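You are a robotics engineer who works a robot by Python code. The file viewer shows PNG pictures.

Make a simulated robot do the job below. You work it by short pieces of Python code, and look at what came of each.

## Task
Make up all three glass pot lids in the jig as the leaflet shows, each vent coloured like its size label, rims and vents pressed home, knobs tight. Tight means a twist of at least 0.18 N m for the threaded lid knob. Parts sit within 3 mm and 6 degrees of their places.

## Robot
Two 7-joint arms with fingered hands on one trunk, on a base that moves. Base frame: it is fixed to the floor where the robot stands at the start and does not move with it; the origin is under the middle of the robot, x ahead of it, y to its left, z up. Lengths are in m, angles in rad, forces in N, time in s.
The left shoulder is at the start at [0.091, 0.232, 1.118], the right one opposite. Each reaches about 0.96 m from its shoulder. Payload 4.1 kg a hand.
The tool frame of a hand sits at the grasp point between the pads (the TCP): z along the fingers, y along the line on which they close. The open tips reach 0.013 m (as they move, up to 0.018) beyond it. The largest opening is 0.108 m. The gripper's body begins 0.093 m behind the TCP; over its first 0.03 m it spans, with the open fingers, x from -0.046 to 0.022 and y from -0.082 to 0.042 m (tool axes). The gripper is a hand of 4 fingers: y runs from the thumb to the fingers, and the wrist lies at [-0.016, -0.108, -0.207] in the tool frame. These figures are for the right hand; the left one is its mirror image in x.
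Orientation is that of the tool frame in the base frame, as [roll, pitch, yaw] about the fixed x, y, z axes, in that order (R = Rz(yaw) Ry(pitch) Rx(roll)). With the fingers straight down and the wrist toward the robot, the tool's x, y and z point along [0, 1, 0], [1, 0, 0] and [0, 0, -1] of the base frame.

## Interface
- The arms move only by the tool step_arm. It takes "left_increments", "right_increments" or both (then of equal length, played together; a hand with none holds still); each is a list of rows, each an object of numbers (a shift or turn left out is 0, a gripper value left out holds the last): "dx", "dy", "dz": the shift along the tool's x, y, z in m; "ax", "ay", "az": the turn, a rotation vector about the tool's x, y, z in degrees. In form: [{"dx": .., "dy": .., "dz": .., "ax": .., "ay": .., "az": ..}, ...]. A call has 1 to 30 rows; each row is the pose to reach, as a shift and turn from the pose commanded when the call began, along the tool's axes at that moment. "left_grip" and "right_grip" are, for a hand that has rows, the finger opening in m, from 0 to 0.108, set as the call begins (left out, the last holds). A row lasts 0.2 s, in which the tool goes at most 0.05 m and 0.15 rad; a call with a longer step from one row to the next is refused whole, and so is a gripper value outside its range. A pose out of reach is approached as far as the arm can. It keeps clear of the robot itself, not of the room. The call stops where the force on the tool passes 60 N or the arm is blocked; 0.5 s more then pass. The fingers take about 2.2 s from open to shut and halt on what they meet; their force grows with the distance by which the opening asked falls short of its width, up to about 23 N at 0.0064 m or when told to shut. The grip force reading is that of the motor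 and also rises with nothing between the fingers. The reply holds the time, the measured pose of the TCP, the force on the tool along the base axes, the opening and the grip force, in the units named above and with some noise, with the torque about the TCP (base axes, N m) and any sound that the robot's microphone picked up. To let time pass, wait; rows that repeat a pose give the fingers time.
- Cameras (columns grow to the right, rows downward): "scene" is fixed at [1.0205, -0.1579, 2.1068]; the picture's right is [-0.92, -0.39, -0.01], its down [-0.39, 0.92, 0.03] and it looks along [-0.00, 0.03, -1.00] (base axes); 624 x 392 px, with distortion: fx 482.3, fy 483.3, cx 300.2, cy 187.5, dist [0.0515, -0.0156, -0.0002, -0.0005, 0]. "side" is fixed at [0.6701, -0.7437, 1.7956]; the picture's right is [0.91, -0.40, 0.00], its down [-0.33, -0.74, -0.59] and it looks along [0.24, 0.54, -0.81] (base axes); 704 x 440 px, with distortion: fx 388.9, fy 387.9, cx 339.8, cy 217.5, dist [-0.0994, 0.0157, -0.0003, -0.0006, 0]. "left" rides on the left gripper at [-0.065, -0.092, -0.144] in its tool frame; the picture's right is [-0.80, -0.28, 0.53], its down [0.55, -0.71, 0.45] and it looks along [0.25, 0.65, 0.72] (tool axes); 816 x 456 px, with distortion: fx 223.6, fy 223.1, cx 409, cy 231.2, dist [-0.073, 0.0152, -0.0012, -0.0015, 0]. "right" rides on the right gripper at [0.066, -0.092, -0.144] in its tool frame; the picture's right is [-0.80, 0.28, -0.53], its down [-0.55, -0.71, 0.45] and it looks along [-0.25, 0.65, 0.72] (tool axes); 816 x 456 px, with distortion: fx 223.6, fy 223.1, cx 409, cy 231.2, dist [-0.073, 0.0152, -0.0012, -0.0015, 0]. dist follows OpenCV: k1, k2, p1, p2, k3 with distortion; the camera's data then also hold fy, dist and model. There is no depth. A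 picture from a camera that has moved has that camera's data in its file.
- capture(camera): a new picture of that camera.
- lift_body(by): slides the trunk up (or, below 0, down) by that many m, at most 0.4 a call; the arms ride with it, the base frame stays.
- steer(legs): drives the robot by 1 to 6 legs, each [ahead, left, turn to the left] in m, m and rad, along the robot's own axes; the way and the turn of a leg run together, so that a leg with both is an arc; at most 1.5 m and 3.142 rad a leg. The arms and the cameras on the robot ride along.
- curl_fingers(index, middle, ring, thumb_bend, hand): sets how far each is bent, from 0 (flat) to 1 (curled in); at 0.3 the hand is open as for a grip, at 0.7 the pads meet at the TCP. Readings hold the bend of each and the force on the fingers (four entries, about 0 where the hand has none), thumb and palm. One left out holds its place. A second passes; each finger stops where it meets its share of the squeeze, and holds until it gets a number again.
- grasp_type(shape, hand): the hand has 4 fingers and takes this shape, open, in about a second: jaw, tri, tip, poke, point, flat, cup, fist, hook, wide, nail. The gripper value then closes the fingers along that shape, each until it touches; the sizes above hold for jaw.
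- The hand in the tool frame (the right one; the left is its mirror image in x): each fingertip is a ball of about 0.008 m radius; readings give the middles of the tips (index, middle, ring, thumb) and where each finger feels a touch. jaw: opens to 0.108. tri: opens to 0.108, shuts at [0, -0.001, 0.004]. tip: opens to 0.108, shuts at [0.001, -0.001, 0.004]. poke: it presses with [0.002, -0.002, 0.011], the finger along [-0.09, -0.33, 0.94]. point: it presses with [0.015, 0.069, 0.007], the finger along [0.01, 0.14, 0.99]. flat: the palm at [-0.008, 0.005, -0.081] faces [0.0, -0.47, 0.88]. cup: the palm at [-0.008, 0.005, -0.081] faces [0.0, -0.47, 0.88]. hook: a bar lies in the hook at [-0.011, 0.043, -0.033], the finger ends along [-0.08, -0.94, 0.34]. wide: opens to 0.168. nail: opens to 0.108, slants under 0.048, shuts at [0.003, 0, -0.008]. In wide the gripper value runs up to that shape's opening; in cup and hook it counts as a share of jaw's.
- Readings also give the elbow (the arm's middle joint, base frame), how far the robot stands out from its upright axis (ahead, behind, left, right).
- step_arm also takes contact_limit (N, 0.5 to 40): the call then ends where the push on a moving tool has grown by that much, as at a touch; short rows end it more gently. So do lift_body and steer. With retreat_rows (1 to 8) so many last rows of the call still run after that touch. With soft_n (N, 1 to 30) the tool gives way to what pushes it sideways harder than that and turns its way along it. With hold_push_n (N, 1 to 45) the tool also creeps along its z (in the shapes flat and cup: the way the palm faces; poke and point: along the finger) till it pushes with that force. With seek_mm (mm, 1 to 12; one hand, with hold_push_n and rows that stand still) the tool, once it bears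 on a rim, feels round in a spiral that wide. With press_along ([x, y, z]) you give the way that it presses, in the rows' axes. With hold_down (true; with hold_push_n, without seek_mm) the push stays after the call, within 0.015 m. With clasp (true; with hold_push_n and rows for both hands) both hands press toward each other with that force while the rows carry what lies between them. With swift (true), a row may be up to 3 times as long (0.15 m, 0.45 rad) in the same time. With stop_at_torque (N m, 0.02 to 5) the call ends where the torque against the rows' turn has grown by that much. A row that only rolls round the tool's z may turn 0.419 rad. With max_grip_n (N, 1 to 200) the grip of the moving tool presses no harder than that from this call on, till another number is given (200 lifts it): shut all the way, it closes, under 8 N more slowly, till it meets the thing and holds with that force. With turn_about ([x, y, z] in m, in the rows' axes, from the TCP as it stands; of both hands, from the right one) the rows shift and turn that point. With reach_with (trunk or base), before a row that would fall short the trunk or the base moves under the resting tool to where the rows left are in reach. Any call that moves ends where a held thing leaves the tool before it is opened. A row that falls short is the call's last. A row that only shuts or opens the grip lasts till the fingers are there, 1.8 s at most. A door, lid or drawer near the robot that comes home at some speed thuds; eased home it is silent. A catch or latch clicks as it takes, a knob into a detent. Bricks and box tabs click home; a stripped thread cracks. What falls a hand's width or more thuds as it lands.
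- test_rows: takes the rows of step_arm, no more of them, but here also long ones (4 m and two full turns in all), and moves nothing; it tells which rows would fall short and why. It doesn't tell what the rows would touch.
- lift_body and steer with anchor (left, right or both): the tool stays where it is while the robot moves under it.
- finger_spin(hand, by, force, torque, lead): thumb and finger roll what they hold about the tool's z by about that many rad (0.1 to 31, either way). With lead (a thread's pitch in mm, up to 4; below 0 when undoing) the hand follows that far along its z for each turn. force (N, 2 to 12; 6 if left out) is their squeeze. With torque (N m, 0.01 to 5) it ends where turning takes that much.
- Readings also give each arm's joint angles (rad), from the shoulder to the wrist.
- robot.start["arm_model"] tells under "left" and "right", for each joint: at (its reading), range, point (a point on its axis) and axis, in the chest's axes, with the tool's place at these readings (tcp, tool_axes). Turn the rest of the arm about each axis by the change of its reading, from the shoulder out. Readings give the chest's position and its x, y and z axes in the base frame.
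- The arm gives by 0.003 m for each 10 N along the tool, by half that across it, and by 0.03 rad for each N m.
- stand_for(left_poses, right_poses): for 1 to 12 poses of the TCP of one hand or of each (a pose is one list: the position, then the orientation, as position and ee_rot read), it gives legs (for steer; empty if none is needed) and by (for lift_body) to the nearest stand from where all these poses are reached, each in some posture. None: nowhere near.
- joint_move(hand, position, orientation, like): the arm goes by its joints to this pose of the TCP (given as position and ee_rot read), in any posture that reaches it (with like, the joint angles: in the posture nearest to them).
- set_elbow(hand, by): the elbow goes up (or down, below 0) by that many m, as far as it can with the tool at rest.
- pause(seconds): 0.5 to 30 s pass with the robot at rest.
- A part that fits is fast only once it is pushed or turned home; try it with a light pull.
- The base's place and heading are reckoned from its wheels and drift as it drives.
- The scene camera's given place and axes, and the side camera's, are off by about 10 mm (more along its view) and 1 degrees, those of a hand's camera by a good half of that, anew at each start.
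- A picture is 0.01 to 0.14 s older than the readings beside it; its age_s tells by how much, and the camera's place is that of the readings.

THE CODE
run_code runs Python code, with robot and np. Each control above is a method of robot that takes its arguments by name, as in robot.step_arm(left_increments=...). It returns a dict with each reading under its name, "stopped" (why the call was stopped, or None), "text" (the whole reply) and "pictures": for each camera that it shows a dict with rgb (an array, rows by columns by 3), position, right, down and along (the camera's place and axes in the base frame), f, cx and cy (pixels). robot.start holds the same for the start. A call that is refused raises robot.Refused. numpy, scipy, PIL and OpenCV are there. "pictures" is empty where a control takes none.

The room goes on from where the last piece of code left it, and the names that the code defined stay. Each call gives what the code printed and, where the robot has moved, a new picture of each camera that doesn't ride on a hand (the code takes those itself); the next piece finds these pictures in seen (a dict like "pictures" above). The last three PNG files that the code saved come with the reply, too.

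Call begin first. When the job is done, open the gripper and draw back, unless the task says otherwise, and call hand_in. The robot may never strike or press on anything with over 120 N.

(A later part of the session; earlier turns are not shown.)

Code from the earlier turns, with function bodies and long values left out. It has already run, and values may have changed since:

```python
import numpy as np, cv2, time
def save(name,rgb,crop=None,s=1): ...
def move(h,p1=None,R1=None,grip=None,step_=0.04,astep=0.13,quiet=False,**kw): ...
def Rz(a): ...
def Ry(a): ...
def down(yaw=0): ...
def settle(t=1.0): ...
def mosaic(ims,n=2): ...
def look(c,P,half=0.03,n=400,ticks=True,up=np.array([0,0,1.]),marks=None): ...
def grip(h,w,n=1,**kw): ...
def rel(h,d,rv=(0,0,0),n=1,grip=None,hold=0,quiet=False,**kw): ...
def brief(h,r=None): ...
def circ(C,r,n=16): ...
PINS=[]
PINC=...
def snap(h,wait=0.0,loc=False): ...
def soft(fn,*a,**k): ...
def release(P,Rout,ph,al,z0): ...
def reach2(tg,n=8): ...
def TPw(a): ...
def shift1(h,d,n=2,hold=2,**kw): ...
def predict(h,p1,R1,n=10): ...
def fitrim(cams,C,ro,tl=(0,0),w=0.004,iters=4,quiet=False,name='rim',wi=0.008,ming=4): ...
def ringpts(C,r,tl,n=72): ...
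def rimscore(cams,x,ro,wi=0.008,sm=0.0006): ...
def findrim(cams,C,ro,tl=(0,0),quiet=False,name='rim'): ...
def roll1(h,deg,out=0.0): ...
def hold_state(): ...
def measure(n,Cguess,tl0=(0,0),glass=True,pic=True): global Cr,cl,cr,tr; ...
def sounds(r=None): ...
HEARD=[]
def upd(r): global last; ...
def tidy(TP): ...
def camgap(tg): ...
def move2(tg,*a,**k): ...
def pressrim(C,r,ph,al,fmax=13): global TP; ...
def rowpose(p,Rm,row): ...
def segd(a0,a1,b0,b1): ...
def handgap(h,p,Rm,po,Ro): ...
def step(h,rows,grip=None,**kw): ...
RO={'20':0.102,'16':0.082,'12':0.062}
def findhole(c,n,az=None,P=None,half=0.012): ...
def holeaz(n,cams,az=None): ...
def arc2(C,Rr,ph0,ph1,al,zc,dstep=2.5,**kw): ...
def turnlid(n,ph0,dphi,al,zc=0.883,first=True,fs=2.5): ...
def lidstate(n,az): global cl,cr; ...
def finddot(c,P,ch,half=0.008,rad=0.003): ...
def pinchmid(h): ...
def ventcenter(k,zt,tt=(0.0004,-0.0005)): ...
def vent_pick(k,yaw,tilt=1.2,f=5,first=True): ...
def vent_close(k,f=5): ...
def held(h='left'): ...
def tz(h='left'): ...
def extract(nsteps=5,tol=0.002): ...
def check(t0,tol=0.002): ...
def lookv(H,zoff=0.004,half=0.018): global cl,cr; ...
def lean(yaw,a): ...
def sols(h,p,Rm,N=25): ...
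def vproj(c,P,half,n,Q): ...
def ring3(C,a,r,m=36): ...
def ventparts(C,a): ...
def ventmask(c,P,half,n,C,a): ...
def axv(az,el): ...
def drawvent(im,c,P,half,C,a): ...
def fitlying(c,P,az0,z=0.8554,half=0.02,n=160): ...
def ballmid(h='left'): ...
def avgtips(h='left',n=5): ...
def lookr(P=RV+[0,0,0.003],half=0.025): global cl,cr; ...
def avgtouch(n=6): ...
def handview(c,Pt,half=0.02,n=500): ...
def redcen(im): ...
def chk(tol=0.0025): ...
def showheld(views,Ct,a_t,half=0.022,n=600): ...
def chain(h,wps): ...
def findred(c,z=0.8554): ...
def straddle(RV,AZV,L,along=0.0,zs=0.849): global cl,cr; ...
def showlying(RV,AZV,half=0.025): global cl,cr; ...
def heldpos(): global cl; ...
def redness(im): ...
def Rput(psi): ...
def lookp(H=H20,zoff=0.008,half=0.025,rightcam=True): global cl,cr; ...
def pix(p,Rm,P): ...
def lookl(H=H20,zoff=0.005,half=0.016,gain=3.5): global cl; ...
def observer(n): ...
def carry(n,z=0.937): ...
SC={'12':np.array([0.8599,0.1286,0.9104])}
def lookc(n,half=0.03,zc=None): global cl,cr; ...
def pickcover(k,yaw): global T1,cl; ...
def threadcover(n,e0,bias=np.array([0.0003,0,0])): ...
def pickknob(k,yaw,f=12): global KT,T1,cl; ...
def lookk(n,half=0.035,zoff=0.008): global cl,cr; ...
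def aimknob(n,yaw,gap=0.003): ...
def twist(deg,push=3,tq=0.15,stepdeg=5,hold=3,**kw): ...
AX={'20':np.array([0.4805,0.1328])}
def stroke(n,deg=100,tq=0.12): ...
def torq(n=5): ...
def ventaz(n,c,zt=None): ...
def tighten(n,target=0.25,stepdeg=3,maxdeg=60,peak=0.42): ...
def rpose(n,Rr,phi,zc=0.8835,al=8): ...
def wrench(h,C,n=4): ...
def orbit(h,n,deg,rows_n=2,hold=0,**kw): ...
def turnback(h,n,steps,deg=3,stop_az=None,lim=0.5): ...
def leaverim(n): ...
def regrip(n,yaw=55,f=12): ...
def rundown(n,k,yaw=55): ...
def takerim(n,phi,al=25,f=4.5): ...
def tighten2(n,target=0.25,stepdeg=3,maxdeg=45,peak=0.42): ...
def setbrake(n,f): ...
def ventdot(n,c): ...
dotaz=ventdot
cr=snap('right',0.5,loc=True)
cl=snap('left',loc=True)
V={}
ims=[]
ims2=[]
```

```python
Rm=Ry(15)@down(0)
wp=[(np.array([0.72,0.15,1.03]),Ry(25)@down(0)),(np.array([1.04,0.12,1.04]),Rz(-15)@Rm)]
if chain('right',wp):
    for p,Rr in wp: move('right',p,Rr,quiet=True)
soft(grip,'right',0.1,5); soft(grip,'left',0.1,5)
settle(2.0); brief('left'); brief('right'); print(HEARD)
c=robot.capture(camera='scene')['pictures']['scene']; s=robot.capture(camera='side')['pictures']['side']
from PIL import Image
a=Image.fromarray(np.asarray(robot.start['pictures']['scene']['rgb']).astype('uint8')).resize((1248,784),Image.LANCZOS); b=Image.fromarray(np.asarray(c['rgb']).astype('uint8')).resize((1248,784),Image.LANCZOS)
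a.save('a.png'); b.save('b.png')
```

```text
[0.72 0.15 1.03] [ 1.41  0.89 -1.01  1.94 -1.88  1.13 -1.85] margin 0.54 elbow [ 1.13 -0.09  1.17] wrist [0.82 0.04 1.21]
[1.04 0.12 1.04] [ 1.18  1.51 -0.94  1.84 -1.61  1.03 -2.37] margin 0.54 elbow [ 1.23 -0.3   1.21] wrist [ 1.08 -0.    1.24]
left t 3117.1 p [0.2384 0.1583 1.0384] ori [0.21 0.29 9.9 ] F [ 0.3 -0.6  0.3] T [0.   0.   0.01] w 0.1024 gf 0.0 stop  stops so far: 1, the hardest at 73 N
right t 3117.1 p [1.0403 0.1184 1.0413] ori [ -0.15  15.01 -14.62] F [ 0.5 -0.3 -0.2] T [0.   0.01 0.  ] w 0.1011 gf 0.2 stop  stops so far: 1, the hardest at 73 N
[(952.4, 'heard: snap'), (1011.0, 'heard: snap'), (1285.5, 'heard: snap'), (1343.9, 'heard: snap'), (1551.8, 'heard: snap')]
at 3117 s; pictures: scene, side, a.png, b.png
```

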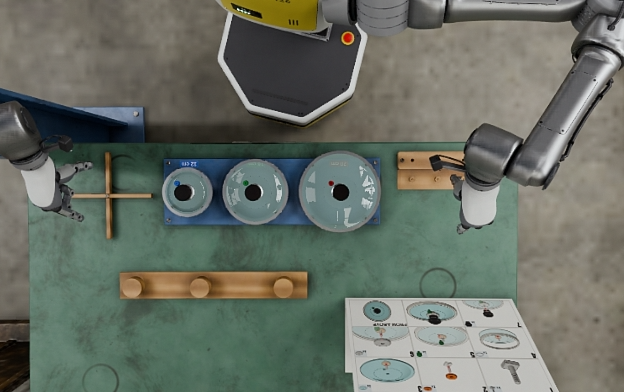

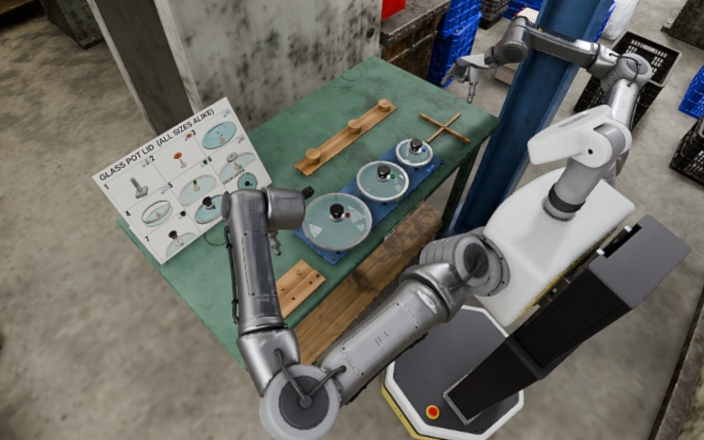

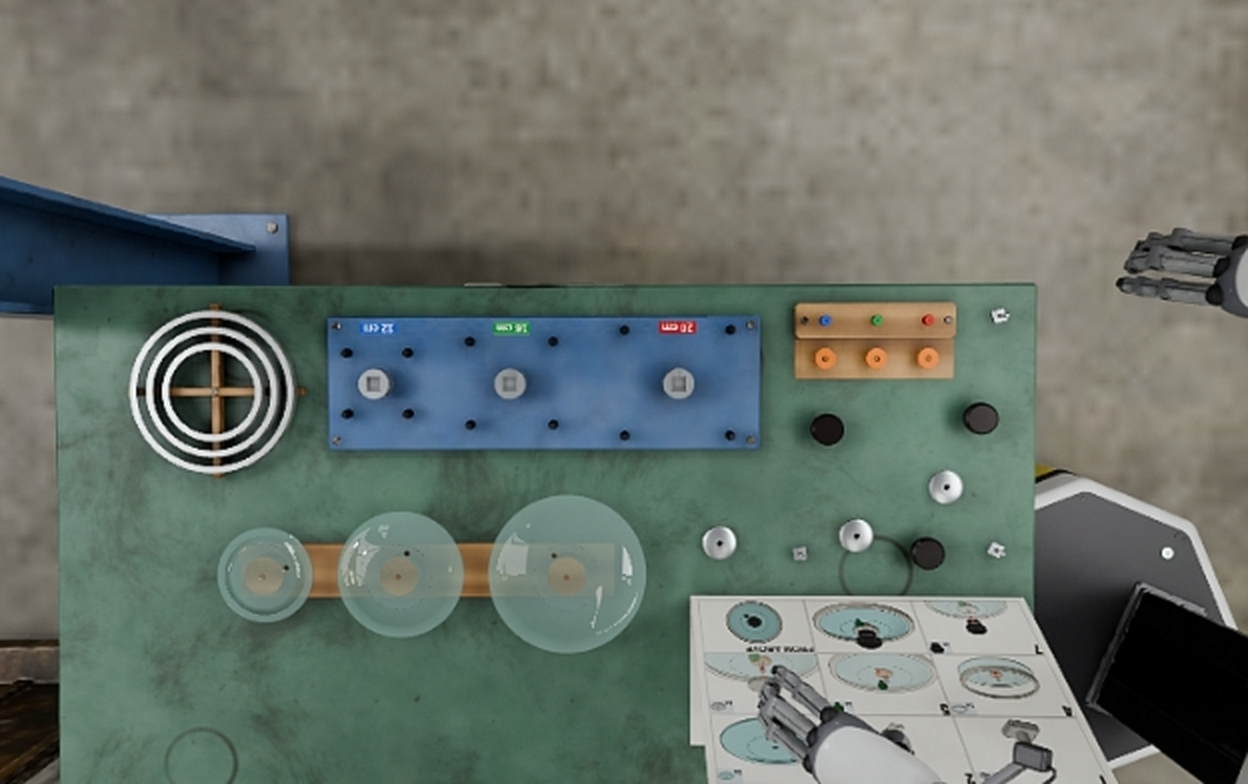

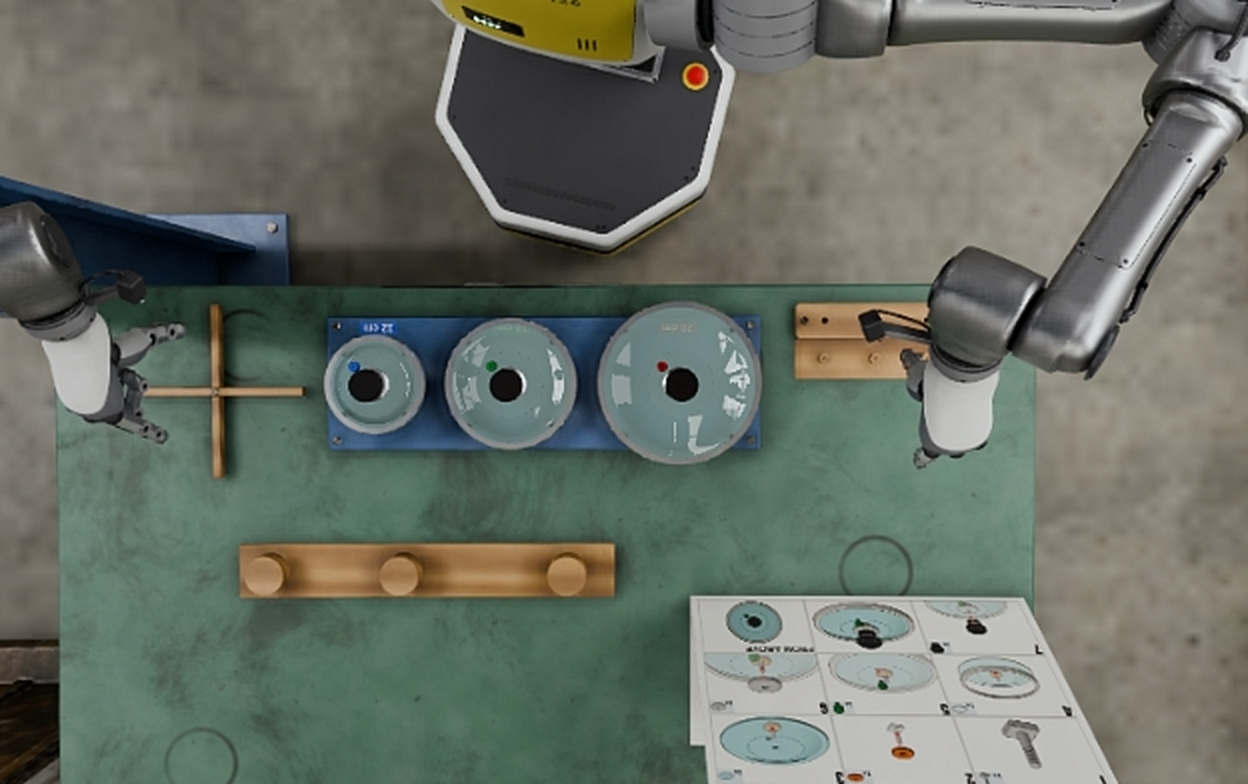

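Request:
hand_in()

```text
Handed in.
```

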